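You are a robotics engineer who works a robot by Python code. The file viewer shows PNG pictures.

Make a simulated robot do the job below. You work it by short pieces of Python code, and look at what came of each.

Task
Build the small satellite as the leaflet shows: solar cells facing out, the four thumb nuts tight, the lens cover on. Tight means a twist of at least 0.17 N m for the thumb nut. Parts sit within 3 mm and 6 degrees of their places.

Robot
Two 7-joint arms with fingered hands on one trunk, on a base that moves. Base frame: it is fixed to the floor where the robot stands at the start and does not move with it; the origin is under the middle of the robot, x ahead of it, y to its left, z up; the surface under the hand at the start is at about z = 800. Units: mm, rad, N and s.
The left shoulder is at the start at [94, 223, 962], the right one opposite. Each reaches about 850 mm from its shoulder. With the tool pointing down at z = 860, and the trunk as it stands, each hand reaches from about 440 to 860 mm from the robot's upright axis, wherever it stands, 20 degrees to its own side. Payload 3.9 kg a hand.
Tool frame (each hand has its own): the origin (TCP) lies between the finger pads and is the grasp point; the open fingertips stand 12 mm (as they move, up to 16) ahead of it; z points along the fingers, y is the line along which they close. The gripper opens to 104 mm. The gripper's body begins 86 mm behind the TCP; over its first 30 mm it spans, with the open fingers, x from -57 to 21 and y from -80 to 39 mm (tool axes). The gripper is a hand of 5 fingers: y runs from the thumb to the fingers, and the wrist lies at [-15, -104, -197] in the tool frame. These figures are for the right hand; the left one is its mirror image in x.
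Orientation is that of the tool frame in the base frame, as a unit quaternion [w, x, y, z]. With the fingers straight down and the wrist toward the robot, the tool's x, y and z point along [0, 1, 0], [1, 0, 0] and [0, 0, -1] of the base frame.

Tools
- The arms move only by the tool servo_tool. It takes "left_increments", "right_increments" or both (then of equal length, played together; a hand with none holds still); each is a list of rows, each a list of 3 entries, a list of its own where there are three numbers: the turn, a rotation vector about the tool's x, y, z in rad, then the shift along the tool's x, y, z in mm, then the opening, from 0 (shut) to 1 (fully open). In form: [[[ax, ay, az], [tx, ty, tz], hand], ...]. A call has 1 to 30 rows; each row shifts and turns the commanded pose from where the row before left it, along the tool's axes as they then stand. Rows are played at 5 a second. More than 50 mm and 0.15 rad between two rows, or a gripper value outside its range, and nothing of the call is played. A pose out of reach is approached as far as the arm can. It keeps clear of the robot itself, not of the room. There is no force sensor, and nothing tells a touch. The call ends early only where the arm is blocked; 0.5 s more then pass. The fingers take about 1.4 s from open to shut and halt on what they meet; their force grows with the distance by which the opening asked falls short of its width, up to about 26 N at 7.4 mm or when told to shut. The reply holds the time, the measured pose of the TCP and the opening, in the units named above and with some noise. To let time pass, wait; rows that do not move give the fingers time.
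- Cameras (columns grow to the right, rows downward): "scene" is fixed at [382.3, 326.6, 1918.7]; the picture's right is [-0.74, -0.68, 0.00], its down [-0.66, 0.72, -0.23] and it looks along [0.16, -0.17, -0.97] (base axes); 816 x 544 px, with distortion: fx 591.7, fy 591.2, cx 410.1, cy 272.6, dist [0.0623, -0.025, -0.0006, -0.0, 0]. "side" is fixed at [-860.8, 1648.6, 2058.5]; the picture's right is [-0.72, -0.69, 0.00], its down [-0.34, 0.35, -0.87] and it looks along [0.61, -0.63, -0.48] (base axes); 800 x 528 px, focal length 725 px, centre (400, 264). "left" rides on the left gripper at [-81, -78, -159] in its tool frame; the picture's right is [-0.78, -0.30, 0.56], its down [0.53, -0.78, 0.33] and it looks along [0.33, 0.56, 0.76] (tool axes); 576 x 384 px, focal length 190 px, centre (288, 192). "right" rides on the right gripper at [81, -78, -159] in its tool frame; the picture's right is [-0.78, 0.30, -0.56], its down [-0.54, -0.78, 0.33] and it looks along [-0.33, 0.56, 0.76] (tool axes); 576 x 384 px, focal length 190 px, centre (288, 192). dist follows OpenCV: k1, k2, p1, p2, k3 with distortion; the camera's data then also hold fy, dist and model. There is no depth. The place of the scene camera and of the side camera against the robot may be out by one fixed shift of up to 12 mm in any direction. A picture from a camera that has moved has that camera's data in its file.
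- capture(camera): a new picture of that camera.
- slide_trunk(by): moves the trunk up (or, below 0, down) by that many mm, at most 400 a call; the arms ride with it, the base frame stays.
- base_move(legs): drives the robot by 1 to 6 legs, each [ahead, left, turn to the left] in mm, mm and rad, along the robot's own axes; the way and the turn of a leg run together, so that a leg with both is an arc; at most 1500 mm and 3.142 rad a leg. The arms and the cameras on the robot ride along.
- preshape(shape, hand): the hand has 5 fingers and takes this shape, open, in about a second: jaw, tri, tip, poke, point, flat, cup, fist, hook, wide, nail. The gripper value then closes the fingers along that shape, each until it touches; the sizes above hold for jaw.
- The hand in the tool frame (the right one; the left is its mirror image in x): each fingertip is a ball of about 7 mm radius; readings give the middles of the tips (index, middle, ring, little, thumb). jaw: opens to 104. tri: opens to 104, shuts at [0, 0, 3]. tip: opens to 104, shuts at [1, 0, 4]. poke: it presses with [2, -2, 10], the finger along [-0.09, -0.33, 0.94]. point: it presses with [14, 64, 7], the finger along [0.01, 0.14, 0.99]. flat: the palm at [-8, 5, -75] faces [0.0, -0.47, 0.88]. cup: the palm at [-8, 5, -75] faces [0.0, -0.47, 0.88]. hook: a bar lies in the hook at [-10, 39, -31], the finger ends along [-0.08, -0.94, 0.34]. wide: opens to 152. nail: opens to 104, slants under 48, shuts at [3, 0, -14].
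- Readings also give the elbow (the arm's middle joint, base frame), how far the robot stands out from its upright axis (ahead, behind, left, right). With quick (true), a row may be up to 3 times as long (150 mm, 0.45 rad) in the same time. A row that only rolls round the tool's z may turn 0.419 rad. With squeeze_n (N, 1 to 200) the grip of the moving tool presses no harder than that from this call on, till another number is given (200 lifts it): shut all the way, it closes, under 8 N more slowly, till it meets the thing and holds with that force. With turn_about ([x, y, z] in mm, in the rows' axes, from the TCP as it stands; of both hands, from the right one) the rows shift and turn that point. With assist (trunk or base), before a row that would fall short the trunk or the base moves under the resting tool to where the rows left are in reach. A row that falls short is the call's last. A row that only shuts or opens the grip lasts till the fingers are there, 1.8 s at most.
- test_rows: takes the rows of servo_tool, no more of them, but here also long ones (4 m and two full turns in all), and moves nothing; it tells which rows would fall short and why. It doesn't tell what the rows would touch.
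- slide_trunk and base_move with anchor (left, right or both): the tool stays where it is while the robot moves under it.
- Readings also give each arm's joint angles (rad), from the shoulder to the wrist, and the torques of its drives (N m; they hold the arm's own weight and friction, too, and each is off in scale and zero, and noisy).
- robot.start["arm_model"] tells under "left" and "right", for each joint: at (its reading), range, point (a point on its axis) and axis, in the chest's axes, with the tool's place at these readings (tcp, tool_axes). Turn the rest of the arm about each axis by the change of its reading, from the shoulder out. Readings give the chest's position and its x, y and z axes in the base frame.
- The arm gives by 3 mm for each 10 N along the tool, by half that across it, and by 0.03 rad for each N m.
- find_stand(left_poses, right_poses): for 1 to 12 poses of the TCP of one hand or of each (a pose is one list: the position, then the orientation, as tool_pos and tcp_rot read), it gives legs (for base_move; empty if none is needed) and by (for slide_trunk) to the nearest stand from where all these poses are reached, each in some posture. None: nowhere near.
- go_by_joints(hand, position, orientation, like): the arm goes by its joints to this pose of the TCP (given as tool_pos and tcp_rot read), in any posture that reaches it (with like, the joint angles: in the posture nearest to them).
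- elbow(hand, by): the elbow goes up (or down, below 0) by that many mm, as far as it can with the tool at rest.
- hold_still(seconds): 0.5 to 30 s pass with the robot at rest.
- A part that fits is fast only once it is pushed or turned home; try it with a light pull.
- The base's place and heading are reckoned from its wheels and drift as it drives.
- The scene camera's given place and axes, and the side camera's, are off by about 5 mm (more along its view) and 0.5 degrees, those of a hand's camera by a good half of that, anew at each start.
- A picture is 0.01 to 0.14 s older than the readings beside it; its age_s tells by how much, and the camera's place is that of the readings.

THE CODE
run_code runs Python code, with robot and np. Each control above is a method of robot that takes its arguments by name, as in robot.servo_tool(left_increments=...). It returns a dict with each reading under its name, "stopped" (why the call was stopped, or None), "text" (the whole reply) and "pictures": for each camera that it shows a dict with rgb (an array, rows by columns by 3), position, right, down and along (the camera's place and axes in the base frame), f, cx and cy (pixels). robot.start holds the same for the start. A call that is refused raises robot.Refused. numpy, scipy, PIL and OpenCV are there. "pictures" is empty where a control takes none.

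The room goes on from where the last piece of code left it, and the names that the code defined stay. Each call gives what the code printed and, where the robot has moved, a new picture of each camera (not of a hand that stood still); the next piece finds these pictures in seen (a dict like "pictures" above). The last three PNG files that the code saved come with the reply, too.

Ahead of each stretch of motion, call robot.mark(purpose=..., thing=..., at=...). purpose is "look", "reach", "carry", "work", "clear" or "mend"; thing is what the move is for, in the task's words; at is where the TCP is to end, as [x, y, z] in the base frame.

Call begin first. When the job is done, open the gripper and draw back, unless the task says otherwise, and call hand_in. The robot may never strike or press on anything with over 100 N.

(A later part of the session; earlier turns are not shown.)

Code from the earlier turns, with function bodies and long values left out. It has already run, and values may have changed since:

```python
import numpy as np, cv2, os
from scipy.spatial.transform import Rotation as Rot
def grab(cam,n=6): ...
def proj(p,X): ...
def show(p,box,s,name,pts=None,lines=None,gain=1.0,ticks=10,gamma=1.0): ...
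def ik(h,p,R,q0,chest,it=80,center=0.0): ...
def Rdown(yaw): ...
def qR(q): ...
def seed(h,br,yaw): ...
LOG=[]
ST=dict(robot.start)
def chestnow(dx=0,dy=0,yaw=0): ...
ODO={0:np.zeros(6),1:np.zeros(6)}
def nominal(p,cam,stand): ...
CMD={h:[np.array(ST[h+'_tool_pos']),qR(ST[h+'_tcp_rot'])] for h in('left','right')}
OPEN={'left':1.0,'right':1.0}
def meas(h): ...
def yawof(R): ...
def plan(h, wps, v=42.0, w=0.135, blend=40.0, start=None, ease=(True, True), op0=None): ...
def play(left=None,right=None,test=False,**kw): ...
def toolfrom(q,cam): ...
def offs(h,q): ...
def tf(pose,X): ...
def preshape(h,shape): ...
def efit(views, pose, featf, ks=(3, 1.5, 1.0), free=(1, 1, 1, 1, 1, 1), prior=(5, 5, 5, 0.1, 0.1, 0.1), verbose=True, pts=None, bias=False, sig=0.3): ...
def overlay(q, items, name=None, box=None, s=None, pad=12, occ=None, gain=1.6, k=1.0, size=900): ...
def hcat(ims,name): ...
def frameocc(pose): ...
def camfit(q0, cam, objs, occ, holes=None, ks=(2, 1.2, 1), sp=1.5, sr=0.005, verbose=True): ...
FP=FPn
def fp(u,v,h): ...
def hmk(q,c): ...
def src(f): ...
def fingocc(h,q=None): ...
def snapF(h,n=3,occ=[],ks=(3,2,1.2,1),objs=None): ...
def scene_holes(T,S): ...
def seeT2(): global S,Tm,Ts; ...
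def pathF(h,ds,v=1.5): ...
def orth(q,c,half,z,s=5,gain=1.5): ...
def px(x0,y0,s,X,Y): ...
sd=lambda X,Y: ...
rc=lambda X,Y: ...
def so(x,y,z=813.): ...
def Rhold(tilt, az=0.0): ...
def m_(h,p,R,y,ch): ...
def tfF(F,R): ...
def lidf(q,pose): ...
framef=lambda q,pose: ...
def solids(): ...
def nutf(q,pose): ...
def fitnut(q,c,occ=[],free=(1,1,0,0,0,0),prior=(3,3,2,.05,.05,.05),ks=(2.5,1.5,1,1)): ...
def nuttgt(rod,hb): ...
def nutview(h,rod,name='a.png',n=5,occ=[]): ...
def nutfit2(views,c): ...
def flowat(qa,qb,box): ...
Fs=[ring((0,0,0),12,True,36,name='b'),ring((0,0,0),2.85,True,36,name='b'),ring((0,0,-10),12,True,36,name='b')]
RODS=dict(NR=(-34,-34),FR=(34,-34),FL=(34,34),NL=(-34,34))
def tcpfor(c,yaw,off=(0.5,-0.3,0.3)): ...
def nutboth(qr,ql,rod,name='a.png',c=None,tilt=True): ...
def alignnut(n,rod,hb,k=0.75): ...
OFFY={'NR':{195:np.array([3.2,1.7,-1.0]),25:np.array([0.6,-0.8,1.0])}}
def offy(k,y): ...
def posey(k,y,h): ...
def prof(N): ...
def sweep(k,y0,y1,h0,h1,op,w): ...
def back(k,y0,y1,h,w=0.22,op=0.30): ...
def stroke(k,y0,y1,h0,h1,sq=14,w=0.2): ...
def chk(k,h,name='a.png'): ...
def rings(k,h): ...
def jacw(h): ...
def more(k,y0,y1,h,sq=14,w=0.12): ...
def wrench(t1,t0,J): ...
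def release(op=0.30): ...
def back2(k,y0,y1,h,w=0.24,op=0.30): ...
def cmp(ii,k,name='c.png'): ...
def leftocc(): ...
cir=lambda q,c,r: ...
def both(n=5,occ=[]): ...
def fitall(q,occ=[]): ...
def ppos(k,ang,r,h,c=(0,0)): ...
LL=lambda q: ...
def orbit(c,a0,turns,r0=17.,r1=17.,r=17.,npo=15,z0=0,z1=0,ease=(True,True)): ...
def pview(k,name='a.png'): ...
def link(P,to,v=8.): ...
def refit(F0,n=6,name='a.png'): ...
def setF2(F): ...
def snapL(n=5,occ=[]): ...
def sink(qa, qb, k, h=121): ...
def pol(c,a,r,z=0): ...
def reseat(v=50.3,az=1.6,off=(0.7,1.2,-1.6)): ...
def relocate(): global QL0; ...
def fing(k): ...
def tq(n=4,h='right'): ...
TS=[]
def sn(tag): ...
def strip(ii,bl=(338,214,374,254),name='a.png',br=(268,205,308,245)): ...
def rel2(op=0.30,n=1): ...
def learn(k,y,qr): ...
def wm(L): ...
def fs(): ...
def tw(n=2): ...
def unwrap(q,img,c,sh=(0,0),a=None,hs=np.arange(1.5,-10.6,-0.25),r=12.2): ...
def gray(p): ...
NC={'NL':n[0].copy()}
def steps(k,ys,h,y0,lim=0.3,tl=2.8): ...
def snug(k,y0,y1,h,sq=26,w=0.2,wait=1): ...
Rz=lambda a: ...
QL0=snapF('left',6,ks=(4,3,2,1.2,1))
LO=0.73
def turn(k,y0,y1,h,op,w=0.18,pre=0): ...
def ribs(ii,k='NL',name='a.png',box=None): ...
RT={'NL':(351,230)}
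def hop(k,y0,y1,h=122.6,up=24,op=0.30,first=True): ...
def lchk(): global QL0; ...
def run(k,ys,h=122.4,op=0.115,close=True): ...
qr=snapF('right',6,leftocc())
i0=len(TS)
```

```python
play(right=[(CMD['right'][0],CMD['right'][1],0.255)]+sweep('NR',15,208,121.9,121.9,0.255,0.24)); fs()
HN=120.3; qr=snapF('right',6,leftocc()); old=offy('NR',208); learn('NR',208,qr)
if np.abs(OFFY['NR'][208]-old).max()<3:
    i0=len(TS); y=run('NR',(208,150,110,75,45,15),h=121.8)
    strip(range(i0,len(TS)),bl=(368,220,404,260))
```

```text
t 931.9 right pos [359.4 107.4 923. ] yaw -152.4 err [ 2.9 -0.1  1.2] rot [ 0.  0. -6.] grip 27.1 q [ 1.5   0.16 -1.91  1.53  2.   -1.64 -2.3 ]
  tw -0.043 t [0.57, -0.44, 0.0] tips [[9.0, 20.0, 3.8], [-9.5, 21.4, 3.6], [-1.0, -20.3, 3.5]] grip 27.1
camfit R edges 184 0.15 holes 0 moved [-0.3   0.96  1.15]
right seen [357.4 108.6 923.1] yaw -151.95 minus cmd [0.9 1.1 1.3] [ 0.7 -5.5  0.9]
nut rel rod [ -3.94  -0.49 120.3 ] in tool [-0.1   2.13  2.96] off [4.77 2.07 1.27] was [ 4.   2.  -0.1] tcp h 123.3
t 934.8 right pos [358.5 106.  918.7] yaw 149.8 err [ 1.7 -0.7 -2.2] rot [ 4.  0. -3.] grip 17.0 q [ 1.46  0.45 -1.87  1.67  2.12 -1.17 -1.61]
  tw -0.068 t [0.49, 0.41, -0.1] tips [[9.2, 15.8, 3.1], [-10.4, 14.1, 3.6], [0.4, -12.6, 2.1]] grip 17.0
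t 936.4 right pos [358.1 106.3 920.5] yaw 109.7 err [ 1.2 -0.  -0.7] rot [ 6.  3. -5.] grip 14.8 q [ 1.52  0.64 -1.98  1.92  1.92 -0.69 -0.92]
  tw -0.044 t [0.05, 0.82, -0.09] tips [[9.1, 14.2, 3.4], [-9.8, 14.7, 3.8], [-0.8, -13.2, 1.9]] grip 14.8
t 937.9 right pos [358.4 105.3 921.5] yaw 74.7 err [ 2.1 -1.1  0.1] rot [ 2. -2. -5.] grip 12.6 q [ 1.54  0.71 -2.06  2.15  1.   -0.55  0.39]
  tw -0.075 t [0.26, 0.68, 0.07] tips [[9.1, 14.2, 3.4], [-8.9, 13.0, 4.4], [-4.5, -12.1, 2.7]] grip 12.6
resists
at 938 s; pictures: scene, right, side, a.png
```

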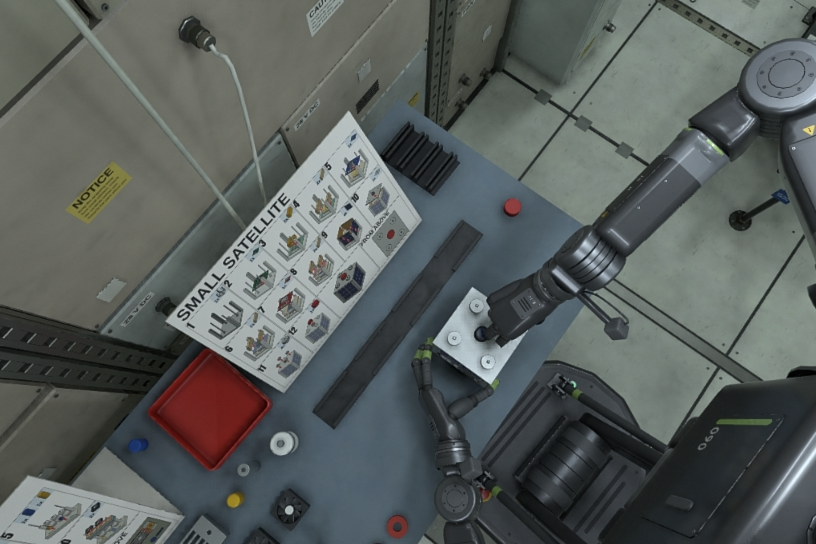

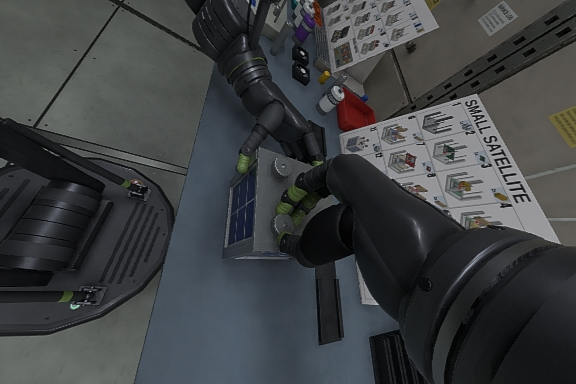

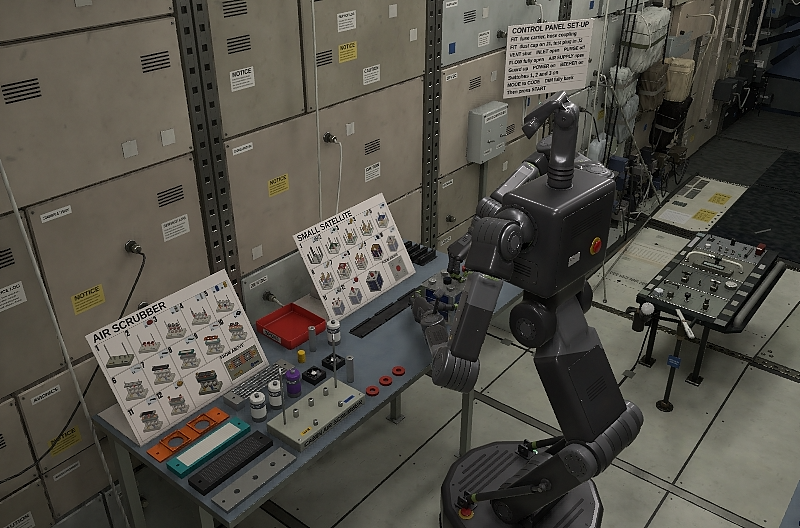

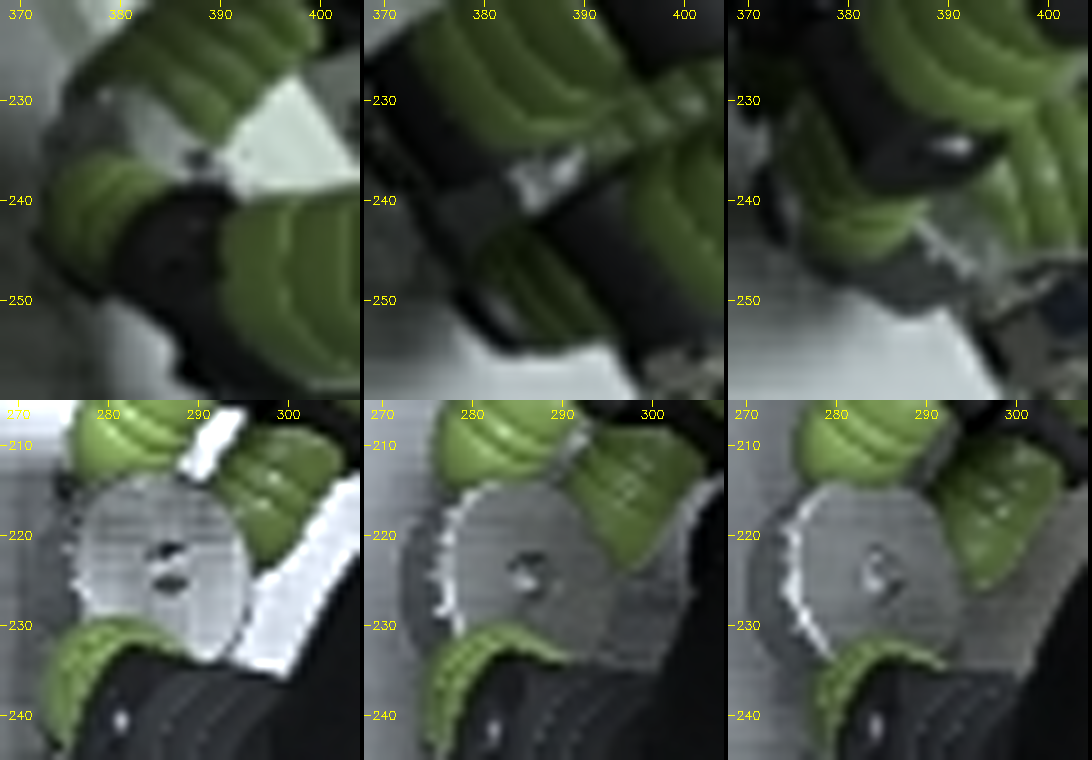

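```python
seenw=set()
for L in LOG:
    for h in('right','left'):
        if L.get(h+'_shape') in('tip','jaw','nail') and h+'_fingertips' in L:
            key=(h,L[h+'_shape'],int(L[h+'_grip_width']//6))
            if key not in seenw and L[h+'_grip_width']<45: seenw.add(key); print(key,round(L['t']),L[h+'_grip_width'],L[h+'_fingertips'])
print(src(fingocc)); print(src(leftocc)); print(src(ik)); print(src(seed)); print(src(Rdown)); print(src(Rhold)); print(ST['right_elbow'],ST['left_elbow'],ST['chest position'],ST['stands out'])
```

```text
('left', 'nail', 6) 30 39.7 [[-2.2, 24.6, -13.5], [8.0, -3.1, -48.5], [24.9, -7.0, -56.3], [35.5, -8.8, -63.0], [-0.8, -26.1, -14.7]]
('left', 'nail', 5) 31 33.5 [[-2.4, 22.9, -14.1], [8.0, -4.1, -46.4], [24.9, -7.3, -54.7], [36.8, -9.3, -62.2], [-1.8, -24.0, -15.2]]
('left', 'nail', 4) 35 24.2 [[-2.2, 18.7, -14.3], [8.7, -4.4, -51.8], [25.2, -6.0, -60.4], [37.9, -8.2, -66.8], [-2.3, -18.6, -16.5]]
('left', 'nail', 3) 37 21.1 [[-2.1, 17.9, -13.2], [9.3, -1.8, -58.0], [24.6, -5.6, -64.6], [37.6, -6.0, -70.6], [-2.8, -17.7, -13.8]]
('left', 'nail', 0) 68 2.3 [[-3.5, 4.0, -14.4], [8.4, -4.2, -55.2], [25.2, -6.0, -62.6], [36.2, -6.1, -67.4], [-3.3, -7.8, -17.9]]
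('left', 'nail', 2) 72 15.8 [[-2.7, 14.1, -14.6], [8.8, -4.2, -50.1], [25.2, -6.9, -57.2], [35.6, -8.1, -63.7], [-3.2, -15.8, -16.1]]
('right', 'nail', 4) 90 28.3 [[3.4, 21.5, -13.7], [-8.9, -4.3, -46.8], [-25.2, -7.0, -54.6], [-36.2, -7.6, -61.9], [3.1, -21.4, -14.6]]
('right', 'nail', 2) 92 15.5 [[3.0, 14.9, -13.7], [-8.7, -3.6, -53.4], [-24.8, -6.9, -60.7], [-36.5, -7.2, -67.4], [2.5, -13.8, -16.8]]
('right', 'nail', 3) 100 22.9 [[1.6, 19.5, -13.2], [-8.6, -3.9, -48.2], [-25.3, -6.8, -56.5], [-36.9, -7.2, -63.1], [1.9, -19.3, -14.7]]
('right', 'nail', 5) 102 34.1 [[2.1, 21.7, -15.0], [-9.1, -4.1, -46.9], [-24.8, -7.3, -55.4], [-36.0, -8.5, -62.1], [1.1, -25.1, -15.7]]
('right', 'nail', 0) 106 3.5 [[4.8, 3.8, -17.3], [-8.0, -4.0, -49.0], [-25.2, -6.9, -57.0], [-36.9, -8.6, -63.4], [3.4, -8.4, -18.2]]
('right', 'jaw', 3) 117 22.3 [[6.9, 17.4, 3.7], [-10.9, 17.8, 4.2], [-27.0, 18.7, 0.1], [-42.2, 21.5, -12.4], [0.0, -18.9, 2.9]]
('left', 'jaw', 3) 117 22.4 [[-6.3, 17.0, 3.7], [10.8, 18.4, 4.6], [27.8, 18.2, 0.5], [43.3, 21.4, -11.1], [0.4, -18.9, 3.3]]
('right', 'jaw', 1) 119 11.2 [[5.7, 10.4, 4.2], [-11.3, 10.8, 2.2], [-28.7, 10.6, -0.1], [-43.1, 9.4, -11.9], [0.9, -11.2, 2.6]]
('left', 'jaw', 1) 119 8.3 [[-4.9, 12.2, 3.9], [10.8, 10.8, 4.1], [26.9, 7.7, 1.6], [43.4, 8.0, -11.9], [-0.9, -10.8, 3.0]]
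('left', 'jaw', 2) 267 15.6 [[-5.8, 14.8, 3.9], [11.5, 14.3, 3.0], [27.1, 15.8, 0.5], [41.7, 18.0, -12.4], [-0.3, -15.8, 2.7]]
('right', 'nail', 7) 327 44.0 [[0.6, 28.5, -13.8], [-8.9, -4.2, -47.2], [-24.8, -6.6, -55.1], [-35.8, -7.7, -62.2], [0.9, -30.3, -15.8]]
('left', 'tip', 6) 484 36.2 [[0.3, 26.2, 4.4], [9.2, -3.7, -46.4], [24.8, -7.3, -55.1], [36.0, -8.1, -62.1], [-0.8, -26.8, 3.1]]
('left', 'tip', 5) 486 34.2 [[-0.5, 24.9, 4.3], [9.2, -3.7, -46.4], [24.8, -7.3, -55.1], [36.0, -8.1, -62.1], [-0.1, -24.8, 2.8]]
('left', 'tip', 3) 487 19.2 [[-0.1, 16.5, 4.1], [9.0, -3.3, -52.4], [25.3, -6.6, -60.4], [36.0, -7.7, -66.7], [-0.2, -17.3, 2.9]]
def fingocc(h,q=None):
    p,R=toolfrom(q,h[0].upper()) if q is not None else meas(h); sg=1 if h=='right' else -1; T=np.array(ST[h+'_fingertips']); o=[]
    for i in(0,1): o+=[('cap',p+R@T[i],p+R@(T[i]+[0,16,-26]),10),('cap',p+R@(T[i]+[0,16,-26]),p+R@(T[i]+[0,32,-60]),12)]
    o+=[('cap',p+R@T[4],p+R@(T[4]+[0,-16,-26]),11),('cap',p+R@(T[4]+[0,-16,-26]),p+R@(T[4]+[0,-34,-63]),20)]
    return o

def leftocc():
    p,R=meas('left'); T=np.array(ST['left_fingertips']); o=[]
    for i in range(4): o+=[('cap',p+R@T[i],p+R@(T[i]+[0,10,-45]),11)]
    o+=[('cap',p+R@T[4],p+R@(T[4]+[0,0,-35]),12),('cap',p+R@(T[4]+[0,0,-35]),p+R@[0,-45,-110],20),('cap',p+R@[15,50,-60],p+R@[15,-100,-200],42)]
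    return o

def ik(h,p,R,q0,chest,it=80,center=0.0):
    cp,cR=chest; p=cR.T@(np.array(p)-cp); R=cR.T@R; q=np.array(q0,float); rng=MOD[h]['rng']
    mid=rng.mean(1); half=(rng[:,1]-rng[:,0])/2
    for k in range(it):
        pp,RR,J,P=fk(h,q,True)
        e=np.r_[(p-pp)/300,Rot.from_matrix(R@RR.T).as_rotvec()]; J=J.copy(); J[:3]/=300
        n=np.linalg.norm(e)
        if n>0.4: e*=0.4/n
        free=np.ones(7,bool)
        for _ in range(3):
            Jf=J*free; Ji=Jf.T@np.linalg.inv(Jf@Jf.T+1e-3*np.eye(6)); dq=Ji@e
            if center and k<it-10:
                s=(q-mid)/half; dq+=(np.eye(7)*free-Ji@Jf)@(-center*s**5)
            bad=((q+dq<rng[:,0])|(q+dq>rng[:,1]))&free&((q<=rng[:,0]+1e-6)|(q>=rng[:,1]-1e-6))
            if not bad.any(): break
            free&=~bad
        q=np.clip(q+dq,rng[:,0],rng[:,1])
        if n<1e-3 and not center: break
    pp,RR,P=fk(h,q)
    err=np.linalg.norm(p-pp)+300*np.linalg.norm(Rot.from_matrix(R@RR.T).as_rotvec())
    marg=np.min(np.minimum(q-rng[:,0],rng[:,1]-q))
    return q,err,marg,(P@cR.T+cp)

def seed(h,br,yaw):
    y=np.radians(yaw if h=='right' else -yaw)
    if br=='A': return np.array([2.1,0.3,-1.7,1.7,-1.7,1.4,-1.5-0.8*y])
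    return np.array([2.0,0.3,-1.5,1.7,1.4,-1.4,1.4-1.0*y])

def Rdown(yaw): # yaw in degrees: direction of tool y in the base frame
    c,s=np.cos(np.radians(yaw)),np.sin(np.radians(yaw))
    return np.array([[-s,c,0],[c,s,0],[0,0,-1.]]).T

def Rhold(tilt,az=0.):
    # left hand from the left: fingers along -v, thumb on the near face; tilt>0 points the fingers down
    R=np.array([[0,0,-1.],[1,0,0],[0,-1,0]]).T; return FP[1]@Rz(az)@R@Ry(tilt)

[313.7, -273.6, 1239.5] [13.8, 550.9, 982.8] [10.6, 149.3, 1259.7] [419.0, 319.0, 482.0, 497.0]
at 938 s; pictures: none, as the robot has not moved
```

```python
def tiph(L,h):
    R=Rot.from_quat(np.roll(L[h+'_tcp_rot'],-1)).as_matrix(); T=np.array(L[h+'_fingertips']); return ((np.array(L[h+'_tool_pos'])+T@R.T)[[0,1,4],2]-799.8).round(1),R[2,2]
for L in LOG:
    for h in('right','left'):
        if L.get(h+'_shape') in('tri','nail','tip') and h+'_fingertips' in L:
            z,c=tiph(L,h)
            if z[[0,2]].min()<13: print(h,L[h+'_shape'],round(L['t']),'grip',L[h+'_grip_width'],z,round(c,2),L[h+'_joint torques'][:4])
ch=chestnow(); q0=np.array(ST['right_joint angles'])
def Rt(y,th): return Rdown(y)@Rot.from_euler('y',th,degrees=True).as_matrix()
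for k in('NR','FR','FL','NL'):
    for th in(-70,-50):
        out=[]
        for y in range(30,271,20):
            best=-1
            for s in (q0,seed('right','B',y),seed('right','B',y-60)):
                q,e,mg,P=ik('right',fp(*RODS[k],116),Rt(y,th),s,ch,it=60,center=0.3)
                if e<2 and q[5]<0: best=max(best,mg)
            out.append('%d:%.2f'%(y,best))
        print(k,th,' '.join(out))
```

```text
left tip 486 grip 34.2 [10.6 62.  12.2] -0.96 [15.39, 5.6, 3.03, 1.75]
left tip 487 grip 19.2 [11.7 68.6 12.9] -0.96 [15.4, 4.58, 3.06, 1.66]
right tri 512 grip 33.6 [11.8 12.1 12.3] -1.0 [6.19, 5.91, 5.87, 5.87]
right tri 513 grip 33.6 [12.  12.3 12.5] -1.0 [5.68, 6.36, 5.83, 5.66]
right tri 514 grip 33.6 [11.9 12.2 12.4] -1.0 [5.67, 6.27, 5.87, 5.65]
right tri 516 grip 31.0 [9.9 9.3 9.9] -1.0 [5.83, 6.73, 5.83, 5.81]
right tri 517 grip 31.0 [10.   9.4 10. ] -1.0 [5.66, 6.3, 5.69, 5.95]
right tri 519 grip 16.3 [ 9.  10.1 10.5] -1.0 [5.99, 6.36, 5.77, 5.88]
right tri 587 grip 31.7 [ 9.1  9.3 10.5] -1.0 [10.27, 1.8, 7.47, 2.17]
right tri 588 grip 16.5 [ 9.8  9.6 10.3] -1.0 [10.3, 2.2, 7.42, 2.1]
right tri 609 grip 30.7 [9.2 8.5 9.8] -1.0 [9.37, 2.23, 6.95, 1.88]
right tri 611 grip 17.1 [ 8.8  8.3 10.2] -1.0 [10.16, 2.72, 6.59, 2.56]
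NR -70 30:0.32 50:0.44 70:0.29 90:0.23 110:0.28 130:-1.00 150:0.32 170:0.17 190:0.00 210:-1.00 230:-1.00 250:-1.00 270:-1.00
NR -50 30:0.04 50:0.27 70:0.16 90:0.14 110:0.21 130:-1.00 150:0.56 170:0.52 190:0.27 210:0.02 230:-1.00 250:-1.00 270:0.00
FR -70 30:0.00 50:0.55 70:0.41 90:0.36 110:0.44 130:-1.00 150:0.30 170:0.10 190:-1.00 210:-1.00 230:-1.00 250:-1.00 270:-1.00
FR -50 30:0.09 50:0.42 70:0.31 90:0.31 110:0.41 130:0.58 150:0.70 170:0.42 190:0.14 210:-1.00 230:-1.00 250:-1.00 270:-1.00
FL -70 30:-1.00 50:0.43 70:0.53 90:0.44 110:0.47 130:-1.00 150:0.37 170:0.16 190:-1.00 210:-1.00 230:-1.00 250:-1.00 270:-1.00
FL -50 30:0.07 50:0.44 70:0.43 90:0.38 110:0.44 130:0.59 150:0.81 170:0.51 190:0.21 210:-1.00 230:-1.00 250:-1.00 270:-1.00
NL -70 30:-1.00 50:0.40 70:0.41 90:0.31 110:0.31 130:0.42 150:0.41 170:0.24 190:0.06 210:-1.00 230:-1.00 250:-1.00 270:-1.00
NL -50 30:0.02 50:0.42 70:0.28 90:0.22 110:0.25 130:0.37 150:0.56 170:0.62 190:0.36 210:0.09 230:-1.00 250:-1.00 270:0.00
at 938 s; pictures: none, as the robot has not moved
```

```python
PIN=np.array([0,0,4.5]); OT={k:np.array([3.0,0.8,0.]) for k in RODS}
def poset(k,y,th,h=115.8):
    R=Rt(y,th); return fp(*RODS[k],h)-R@PIN-OT[k],R
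p0,R0=CMD['right']; p1,R1=poset('NR',178,-60,146)
P=[(p0,R0,0.255)]+plan('right',[(p0+[0,0,26],Rdown(88),0.255,12),(p1+[0,-3,6],Rt(160,-15),0.255,30),(p1,R1,0.255,30)],blend=6,w=0.14,op0=0.255)
q=q0.copy()
for p,R,o in P[::2]+[(poset('NR',y,-60)[0],Rt(y,-60),0) for y in(178,165,150,140)]:
    q,e,mg,PP=ik('right',p,R,q,ch,it=40,center=0.1); print(q.round(2),round(e,1),round(mg,2),PP[3].round(0))
play(right=P,test=True)
```

```text
[ 1.32  0.77 -1.79  2.16  1.07 -0.72  0.22] 0.0 0.35 [ 291. -288. 1190.]
[ 1.25  0.78 -1.64  2.14  1.26 -0.8  -0.07] 0.0 0.38 [ 285. -290. 1177.]
[ 1.21  0.77 -1.54  2.08  1.5  -0.89 -0.48] 0.0 0.43 [ 284. -288. 1168.]
[ 1.14  0.74 -1.43  2.01  1.66 -1.01 -0.86] 0.0 0.5 [ 284. -281. 1153.]
[ 1.1   0.7  -1.36  1.94  1.76 -1.16 -1.18] 0.0 0.57 [ 288. -270. 1140.]
[ 1.1   0.65 -1.33  1.88  1.82 -1.3  -1.46] 0.0 0.64 [ 296. -256. 1135.]
[ 1.13  0.59 -1.35  1.82  1.87 -1.42 -1.72] 0.0 0.58 [ 308. -241. 1138.]
[ 1.    0.66 -1.23  1.83  1.92 -1.4  -2.02] 0.0 0.61 [ 281. -261. 1116.]
[ 0.82  0.69 -1.06  1.79  1.97 -1.43 -2.34] 0.0 0.57 [ 251. -268. 1082.]
[ 0.63  0.63 -0.85  1.7   1.99 -1.56 -2.63] 0.0 0.37 [ 223. -255. 1043.]
[ 0.55  0.58 -0.79  1.62  1.93 -1.61 -2.74] 0.0 0.26 [ 210. -241. 1021.]
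[ 0.38  0.62 -0.65  1.78  1.85 -1.44 -2.61] 0.0 0.39 [ 167. -255. 1007.]
[ 0.2   0.66 -0.55  1.95  1.73 -1.21 -2.46] 0.0 0.55 [ 120. -267.  999.]
[ 0.09  0.68 -0.52  2.06  1.61 -1.03 -2.33] 0.0 0.45 [  92. -273.  998.]
20 rows; every row is in reach
right fingertips at the last pose, as now bent (base frame): [[344.0, 103.0, 937.0], [346.0, 112.0, 952.0], [362.0, 62.0, 1000.0], [363.0, 63.0, 1012.0], [371.0, 107.0, 949.0]]
at 938 s; pictures: scene, side
```

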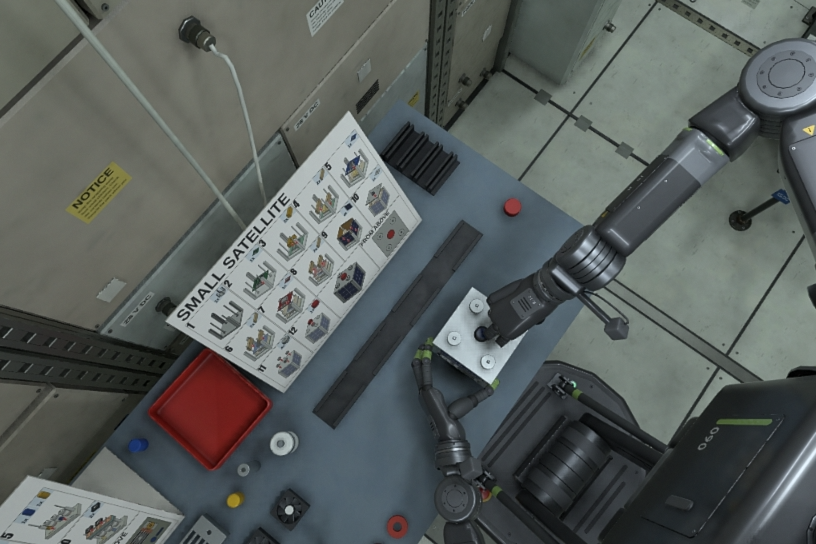

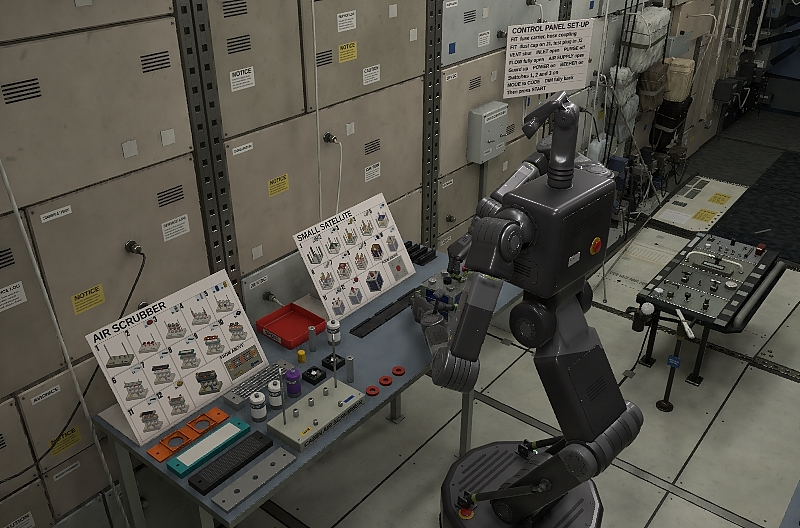

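```python
p1,R1=poset('NR',172,-60,150)
robot.mark(purpose='reach',thing='near-right thumb nut',at=poset('NR',172,-60)[0].round(1).tolist())
P=[(p0,R0,0.255)]+plan('right',[(p0+[0,0,28],Rdown(88),0.255,12),(p1+[0,-2,4],Rt(155,-18),0.255,30),(p1,R1,0.255,30)],blend=6,w=0.14,op0=0.255)
play(right=P,squeeze_n=26); preshape('right','tip')
relocate(); print(FP[0],np.degrees(np.arctan2(FP[1][1,0],FP[1][0,0])))
qr=snapF('right',6,leftocc(),ks=(5,3,2,1.2,1))
overlay(qr,[(FP,framef(qr,FP))],'a.png',size=900,k=0,gain=1.4)
```

```text
t 943.3 right pos [358.4 102.8 953.5] yaw 171.8 err [ 2.6 -1.2  1.4] rot [-4. -7. -3.] grip 26.5 q [ 1.02  0.83 -1.45  1.76  2.35 -1.14 -2.86]
tip 103.9 [[0.4, 57.7, 2.3], [-8.9, -4.0, -43.6], [-24.6, -7.2, -56.0], [-37.1, -8.4, -61.9], [0.3, -58.9, 1.8]]
p [388.08 145.62 799.81] yaw 6.18 pitch 0.00 roll 0.00 n,med [(245, 0.06)] sd [0.06 0.05 0.  ] [0.   0.   0.07] 
camfit L edges 143 0.11 holes 0 moved [0.29 1.59 0.01]
left seen [379.8 197.6 869.8] yaw 10.12 minus cmd [ 0.2  2.4 -0.9] [-1.5  2.3 -2.4]
[[64.9, 57.8, 76.2], [64.1, 60.7, 60.0], [60.5, 65.8, 44.8], [54.2, 87.3, 33.3], [-65.7, 49.6, 70.3]] [2.89, 2.59, 2.52, 6.86, 0.06, -0.55, -0.01]
[388.16162877 145.81798066 799.81485592] 6.1834860506584794
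camfit R edges 230 0.21 holes 0 moved [ 0.21 -0.24  2.79]
right seen [358.6 103.6 954.1] yaw 171.41 minus cmd [ 2.8 -0.5  2.1] [ -6.6  -3.9 -10.3]
at 944 s; pictures: scene, right, side, a.png
```

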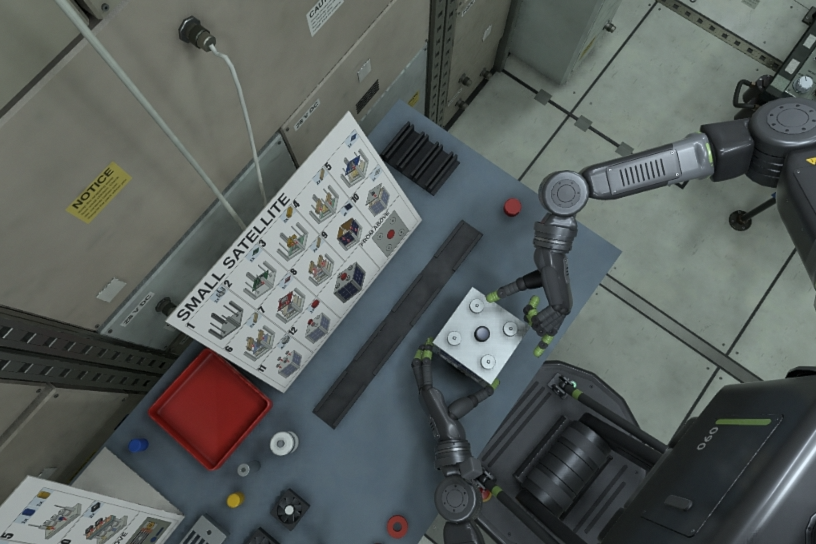

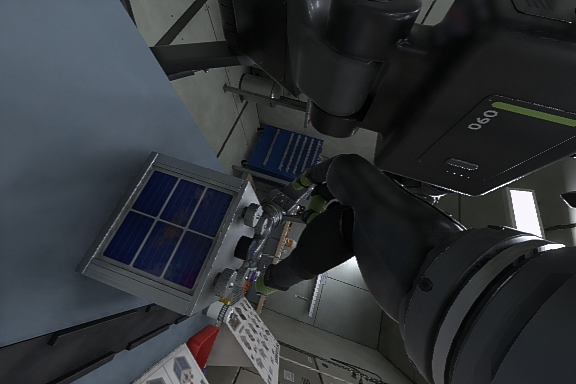

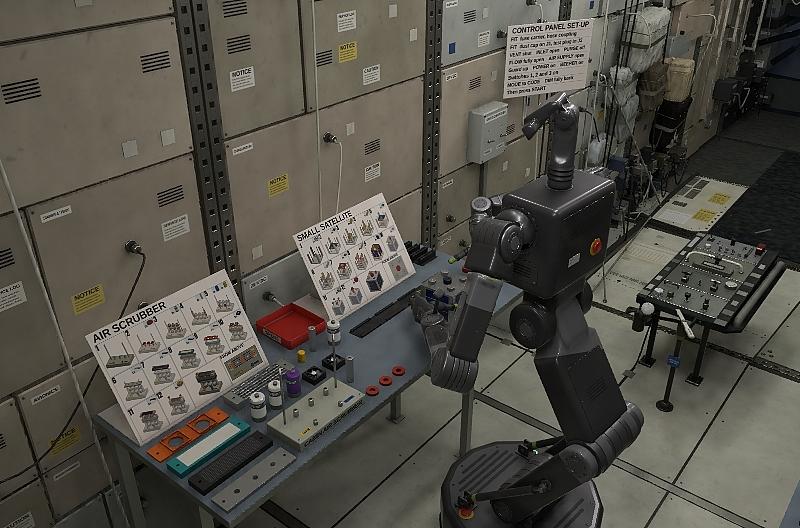

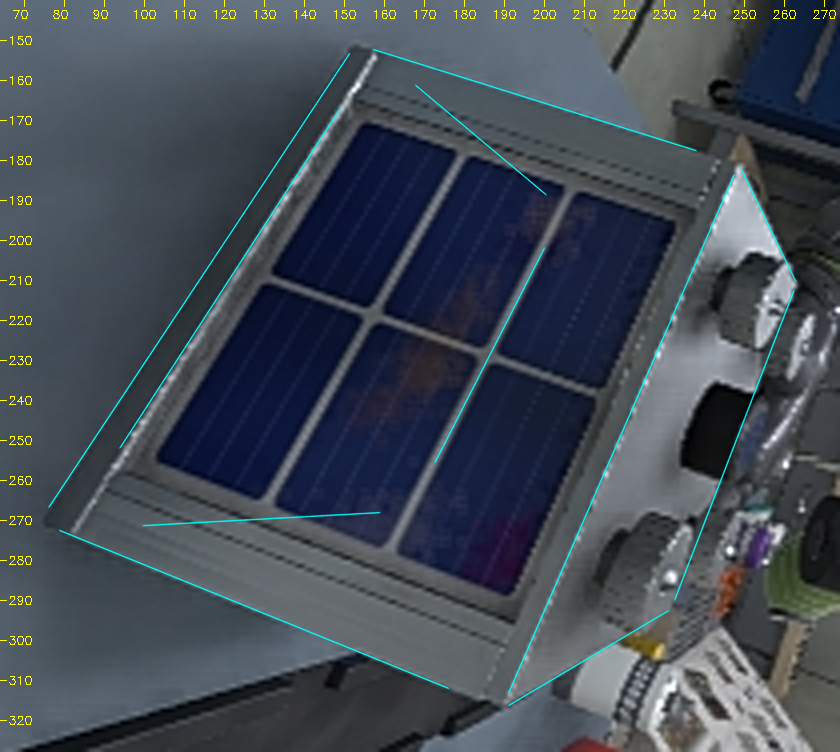

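```python
def reseatP(v=46.8,az=1.2,off=(0.3,1.8,-1.3)):
    Rn=Rhold(15,az); pn=fp(0.4,v,69.3)-np.array(off); p0,R0=CMD['left']; print('shift',((pn-p0)@FP[1]).round(1),'turn %.1f'%(yawof(Rn)-yawof(R0)))
    return [(p0,R0,0.87)]*2+plan('left',[(pn,Rn,0.87,2.5)],op0=0.87,w=0.03)+[(pn,Rn,LO)]
OT['NR']=np.array([3.3,-0.1,1.2])
p,R=poset('NR',172,-60,117.3)
robot.mark(purpose='reach',thing='near-right thumb nut',at=p.round(1).tolist())
PL=reseatP(); PR=plan('right',[(p+[0,0,22],R,0.34,10),(p,R,0.33,7)],blend=3,op0=1.0)
print(len(PL),len(PR))
play(left=PL,right=PR,squeeze_n=26)
relocate(); print(FP[0],np.degrees(np.arctan2(FP[1][1,0],FP[1][0,0])))
def tview(k,name='a.png',n=6):
    global QL0
    qr=snapF('right',n,leftocc(),ks=(4,3,2,1.2,1)); ql=snapL(n,fingocc('right',qr)); p,R=toolfrom(qr,'R'); T=np.array(ST['right_fingertips'])
    c=fp(RODS[k][0]-0.6,RODS[k][1]-0.4,0); print('tips rel nut',[((p+R@T[i]-c)@FP[1]).round(1).tolist() for i in(0,4)],'nut in tool',((c+[0,0,115.8]-p)@R).round(1))
    ims=[]
    for q,r_ in((qr,32),(ql,32)):
        u=proj(q,c+[0,0,115])[0]; L=[cir(q,p+R@T[i],7) for i in(0,4)]+[proj(q,tf((c+[0,0,119.9],np.eye(3)),F['P'])) for F in Fs]
        ims.append(np.vstack([show(q,np.r_[u-r_,u+r_].astype(int),9,None,gain=1.7,lines=l) for l in(L,None)]))
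    hcat(ims,name); return qr,ql
qr,ql=tview('NR'); fs()
```

```text
shift [ 3.  -5.  -0.3] turn -2.9
7 10
t 952.3 left pos [381.3 190.6 869.1] yaw 6.9 err [-1.9  0.  -1.3] rot [-6. -6. -9.] grip 115.6 q [-0.13  0.63 -0.65  1.86  2.18 -0.08 -0.39]
t 952.3 right pos [356.5 104.2 917.3] yaw 171.8 err [ 2.3 -0.4 -0.9] rot [ 1. -2. -4.] grip 32.3 q [ 0.88  0.79 -1.36  1.69  2.28 -1.18 -2.9 ]
p [388.49 144.88 799.81] yaw 6.43 pitch 0.00 roll 0.00 n,med [(237, 0.06)] sd [0.06 0.05 0.  ] [0.   0.   0.07] 
camfit L edges 125 0.17 holes 0 moved [ 2.76 -2.09 -2.2 ]
left seen [383.3 188.2 865.2] yaw 6.78 minus cmd [ 0.1 -2.4 -5.2] [ -5.2  -1.1 -10.5]
[[67.4, 44.7, 71.7], [64.4, 45.6, 54.6], [65.1, 52.8, 38.8], [53.9, 70.4, 29.9], [-66.7, 44.9, 66.6]] [5.53, 2.15, 3.7, 7.27, 0.23, 0.23, 0.08]
[388.56993672 145.07591397 799.81485592] 6.4271758781272395
camfit R edges 194 0.23 holes 0 moved [ 1.15 -1.91  2.19]
right seen [356.9 103.5 918.3] yaw 171.62 minus cmd [ 2.7 -1.1  0.1] [-6.5 -3.2 -6.7]
camfit L edges 115 0.1 holes 0 moved [ 0.83  0.81 -0.02]
left seen [383.2 188.1 865.3] yaw 6.52 minus cmd [-0.  -2.5 -5.1] [ -8.9   2.5 -15.1]
tips rel nut [[-24.7, 6.4, 117.0], [22.9, -7.4, 117.1]] nut in tool [ 0.4 -0.6  4.5]
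  tw 0.217 t [1.05, -0.13, 0.04] tips [[-0.6, 24.9, 3.7], [-8.3, -4.6, -47.6], [0.1, -24.7, 2.8]] grip 32.3
at 952 s; pictures: scene, right, left, side, a.png
```

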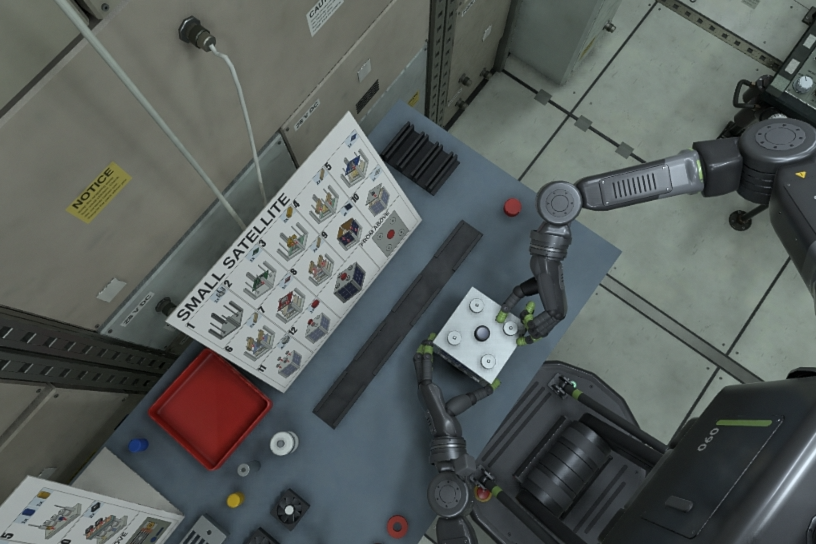

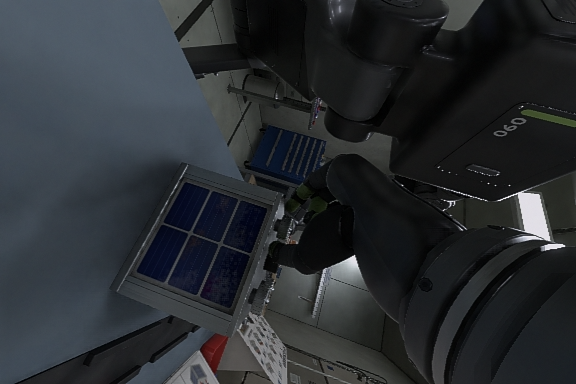

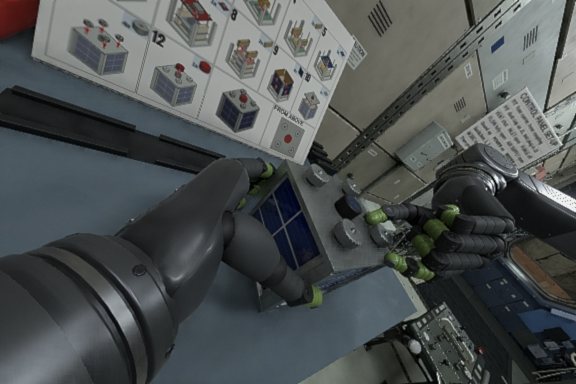

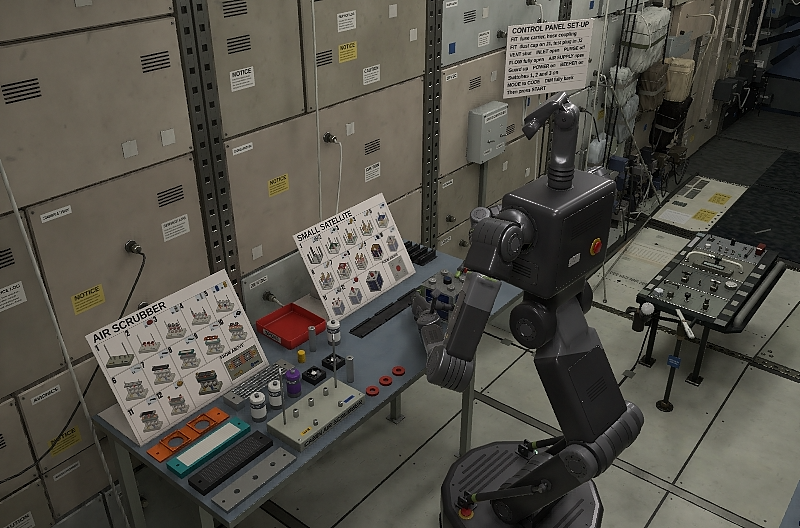

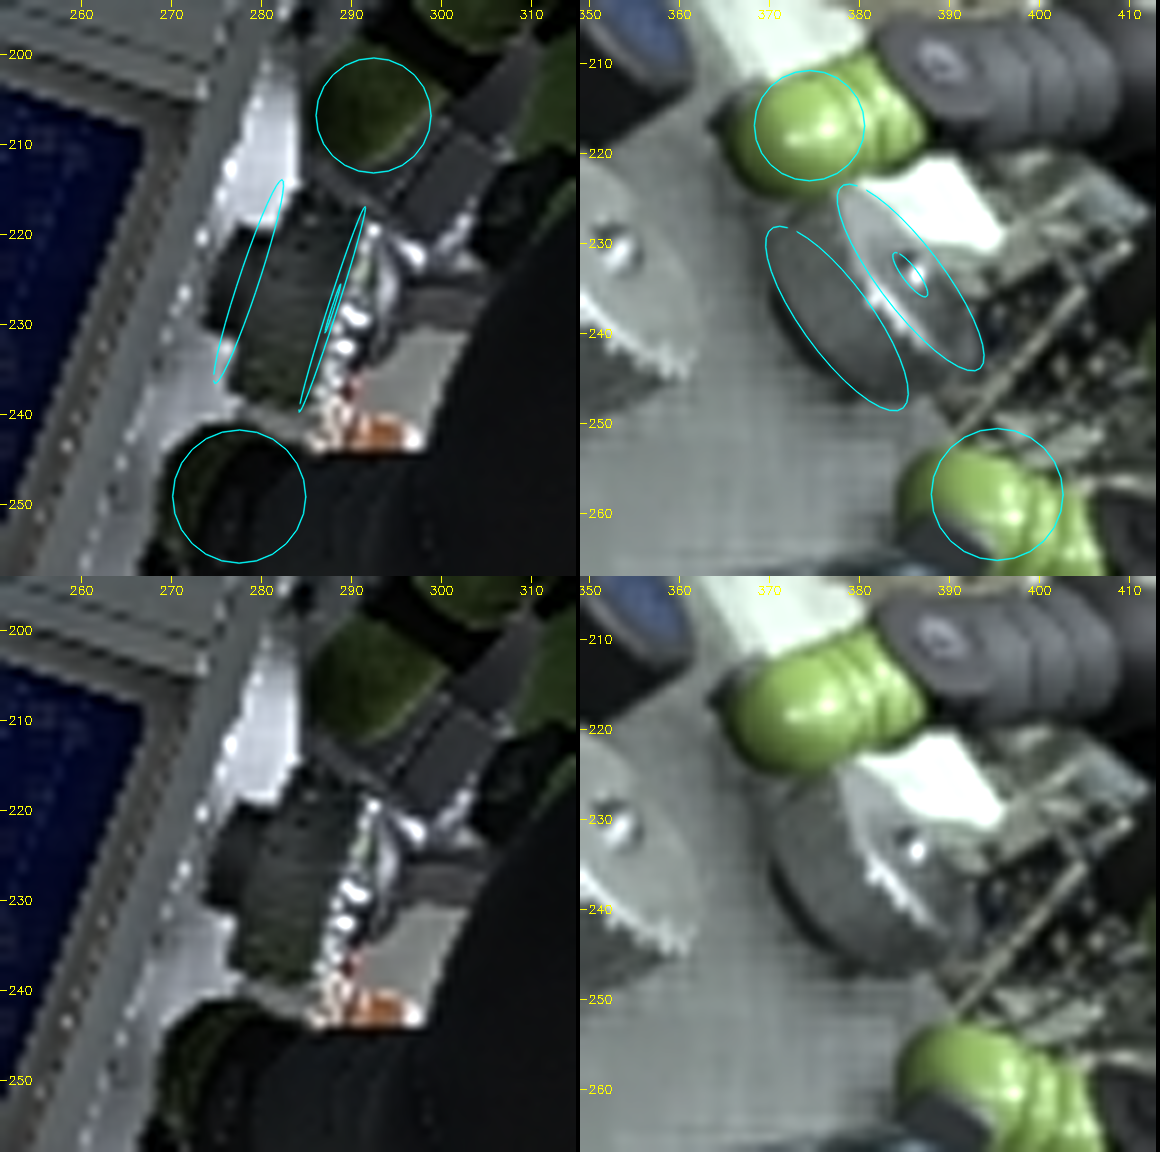

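```python
q=nominal(grab('left',8),'L',max(ODO)); q['st']=dict(ST); q0_=dict(q)
q=camfit(q,'L',[(FP,framef)],hmk(q,'L')+frameocc(FP)+solids()+fingocc('right',qr),ks=(2.5,2,1.5,1.2,1),sp=1.2,sr=.003); offs('left',q)
hcat([overlay(x,[(FP,framef(x,FP))],None,size=700,k=0,gain=1.4) for x in (q,QL0,qr)],'a.png')
print(toolfrom(q0_,'L')[0],meas('left')[0])
```

```text
camfit L edges 109 0.07 holes 0 moved [0.54 1.89 0.41]
left seen [382.2 192.5 868.3] yaw 7.05 minus cmd [-1.   1.9 -2.1] [-5.9 -5.5 -5.9]
[381.62882323 190.54705528 867.94764747] [381.3 190.6 869.1]
at 952 s; pictures: a.png
```

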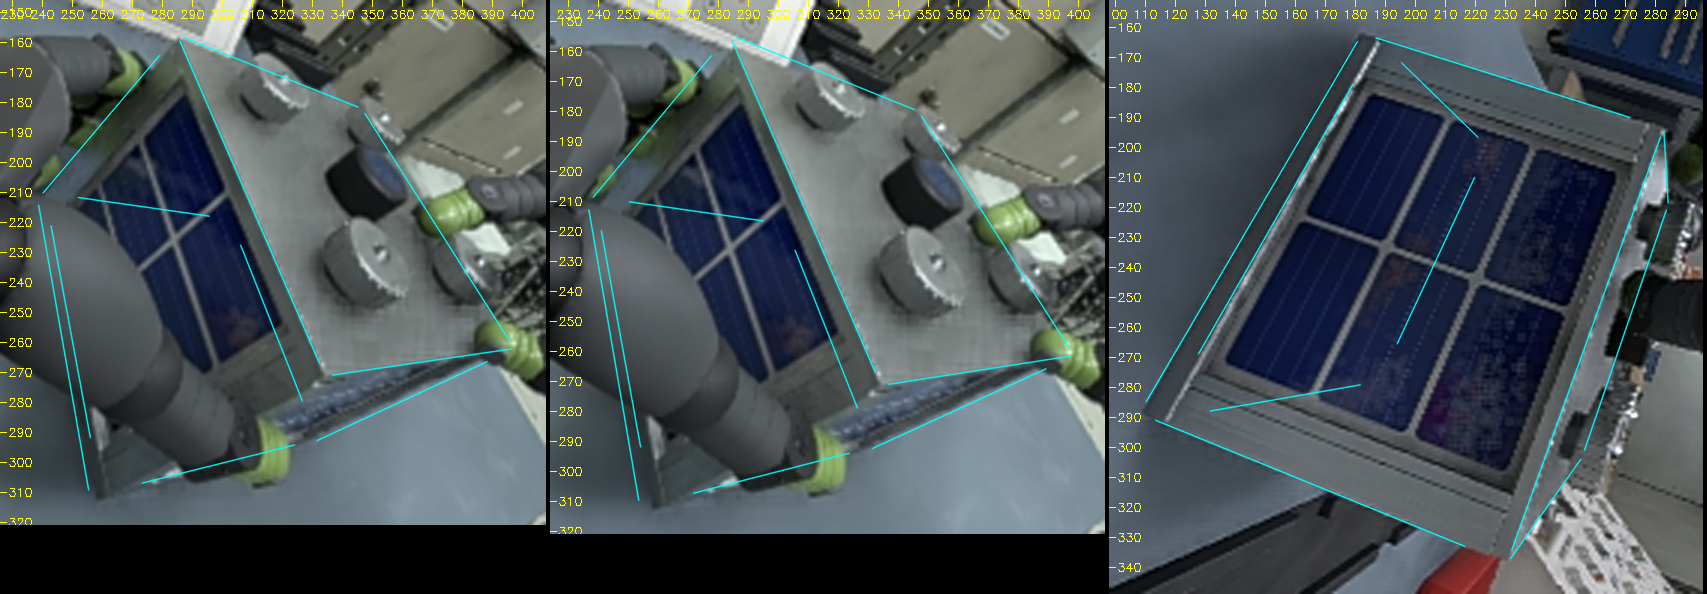

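```python
QL0=q; QLN=q
def setrib(k):
    n=efit([(QLN,fingocc('right',qr))],(fp(RODS[k][0]-0.6,RODS[k][1]-0.4,121),np.eye(3)),nutf,ks=(2,1.5,1,1),free=(1,1,1,0,0,0),prior=(1,1,1,.05,.05,.05),verbose=False)
    NC[k]=n[0]+[0,0,0.5]; RT[k]=tuple(proj(QLN,n[0][None]+[0,0,1.5])[0].round().astype(int)); print((n[0]-fp(*RODS[k],0))@FP[1],RT[k])
setrib('NR')
def tturn(k,y0,y1,th,h,op,w=0.1,pre=0):
    N=max(1,int(np.ceil(abs(np.radians(y1-y0))/w))); d0=CMD['right'][0]-poset(k,y0,th,h)[0]
    P=[(CMD['right'][0],CMD['right'][1],op)]*pre+[(poset(k,y0+(y1-y0)*(i+1)/N,th,h)[0]+d0*max(0,1-(i+1)/3),Rt(y0+(y1-y0)*(i+1)/N,th),op) for i in range(N)]
    play(right=P,squeeze_n=26); ts(); sn(y1)
def ts():
    T=np.array(ST['right_fingertips']); print('  tw %.3f'%wm(ST)[0],'t',ST['right_joint torques'],'tips',T[[0,4]].tolist(),'grip',ST['right_grip_width'],'L',ST['left_joint torques'][4:])
OT['NR']=np.array([3.3,-0.5,0.4])
i0=len(TS); sn('open')
p,R=poset('NR',172,-60,116.6)
robot.mark(purpose='work',thing='near-right thumb nut',at=poset('NR',136,-60,116.6)[0].round(1).tolist())
play(right=[(p,R,0.33),(p,R,0.16)],squeeze_n=26); ts(); sn(172)
tturn('NR',172,162,-60,116.6,0.16)
tturn('NR',162,152,-60,116.6,0.16)
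ribs(range(i0,len(TS)),'NR'); strip(range(i0,len(TS)),bl=(366,213,402,253),br=(266,205,306,245),name='b.png')
```

```text
[ -1.64002021  -0.12274867 120.5458005 ] (np.int64(387), np.int64(235))
t 953.9 right pos [356.7 103.  917. ] yaw 171.9 err [ 2.  -1.1 -1.3] rot [ 2.  3. -2.] grip 18.6 q [ 0.89  0.78 -1.36  1.68  2.28 -1.18 -2.9 ]
  tw 0.214 t [9.07, 3.22, 7.07, 3.88, 1.02, -0.29, 0.06] tips [[1.9, 15.3, 4.5], [-0.8, -17.3, 2.6]] grip 18.6 L [0.15, 0.1, 0.03]
t 954.8 right pos [358.2 104.1 916.5] yaw 161.9 err [ 4.1 -0.2 -1.8] rot [-7. -0. -1.] grip 19.8 q [ 0.83  0.86 -1.34  1.8   2.24 -0.98 -2.81]
  tw 0.216 t [7.79, 5.7, 6.63, 4.91, 1.06, -0.56, 0.09] tips [[0.8, 13.8, 2.1], [-1.4, -15.3, 2.7]] grip 19.8 L [0.1, -0.01, -0.02]
t 955.8 right pos [357.6 105.4 916. ] yaw 151.5 err [ 4.1  0.9 -2.3] rot [-3. -3. -8.] grip 19.7 q [ 0.8   0.94 -1.37  1.92  2.21 -0.75 -2.72]
  tw 0.213 t [6.43, 6.34, 5.89, 5.21, 1.02, -0.69, 0.1] tips [[0.7, 15.0, 3.4], [-1.4, -15.3, 2.7]] grip 19.7 L [0.16, 0.06, 0.01]
at 956 s; pictures: scene, right, side, a.png, b.png
```

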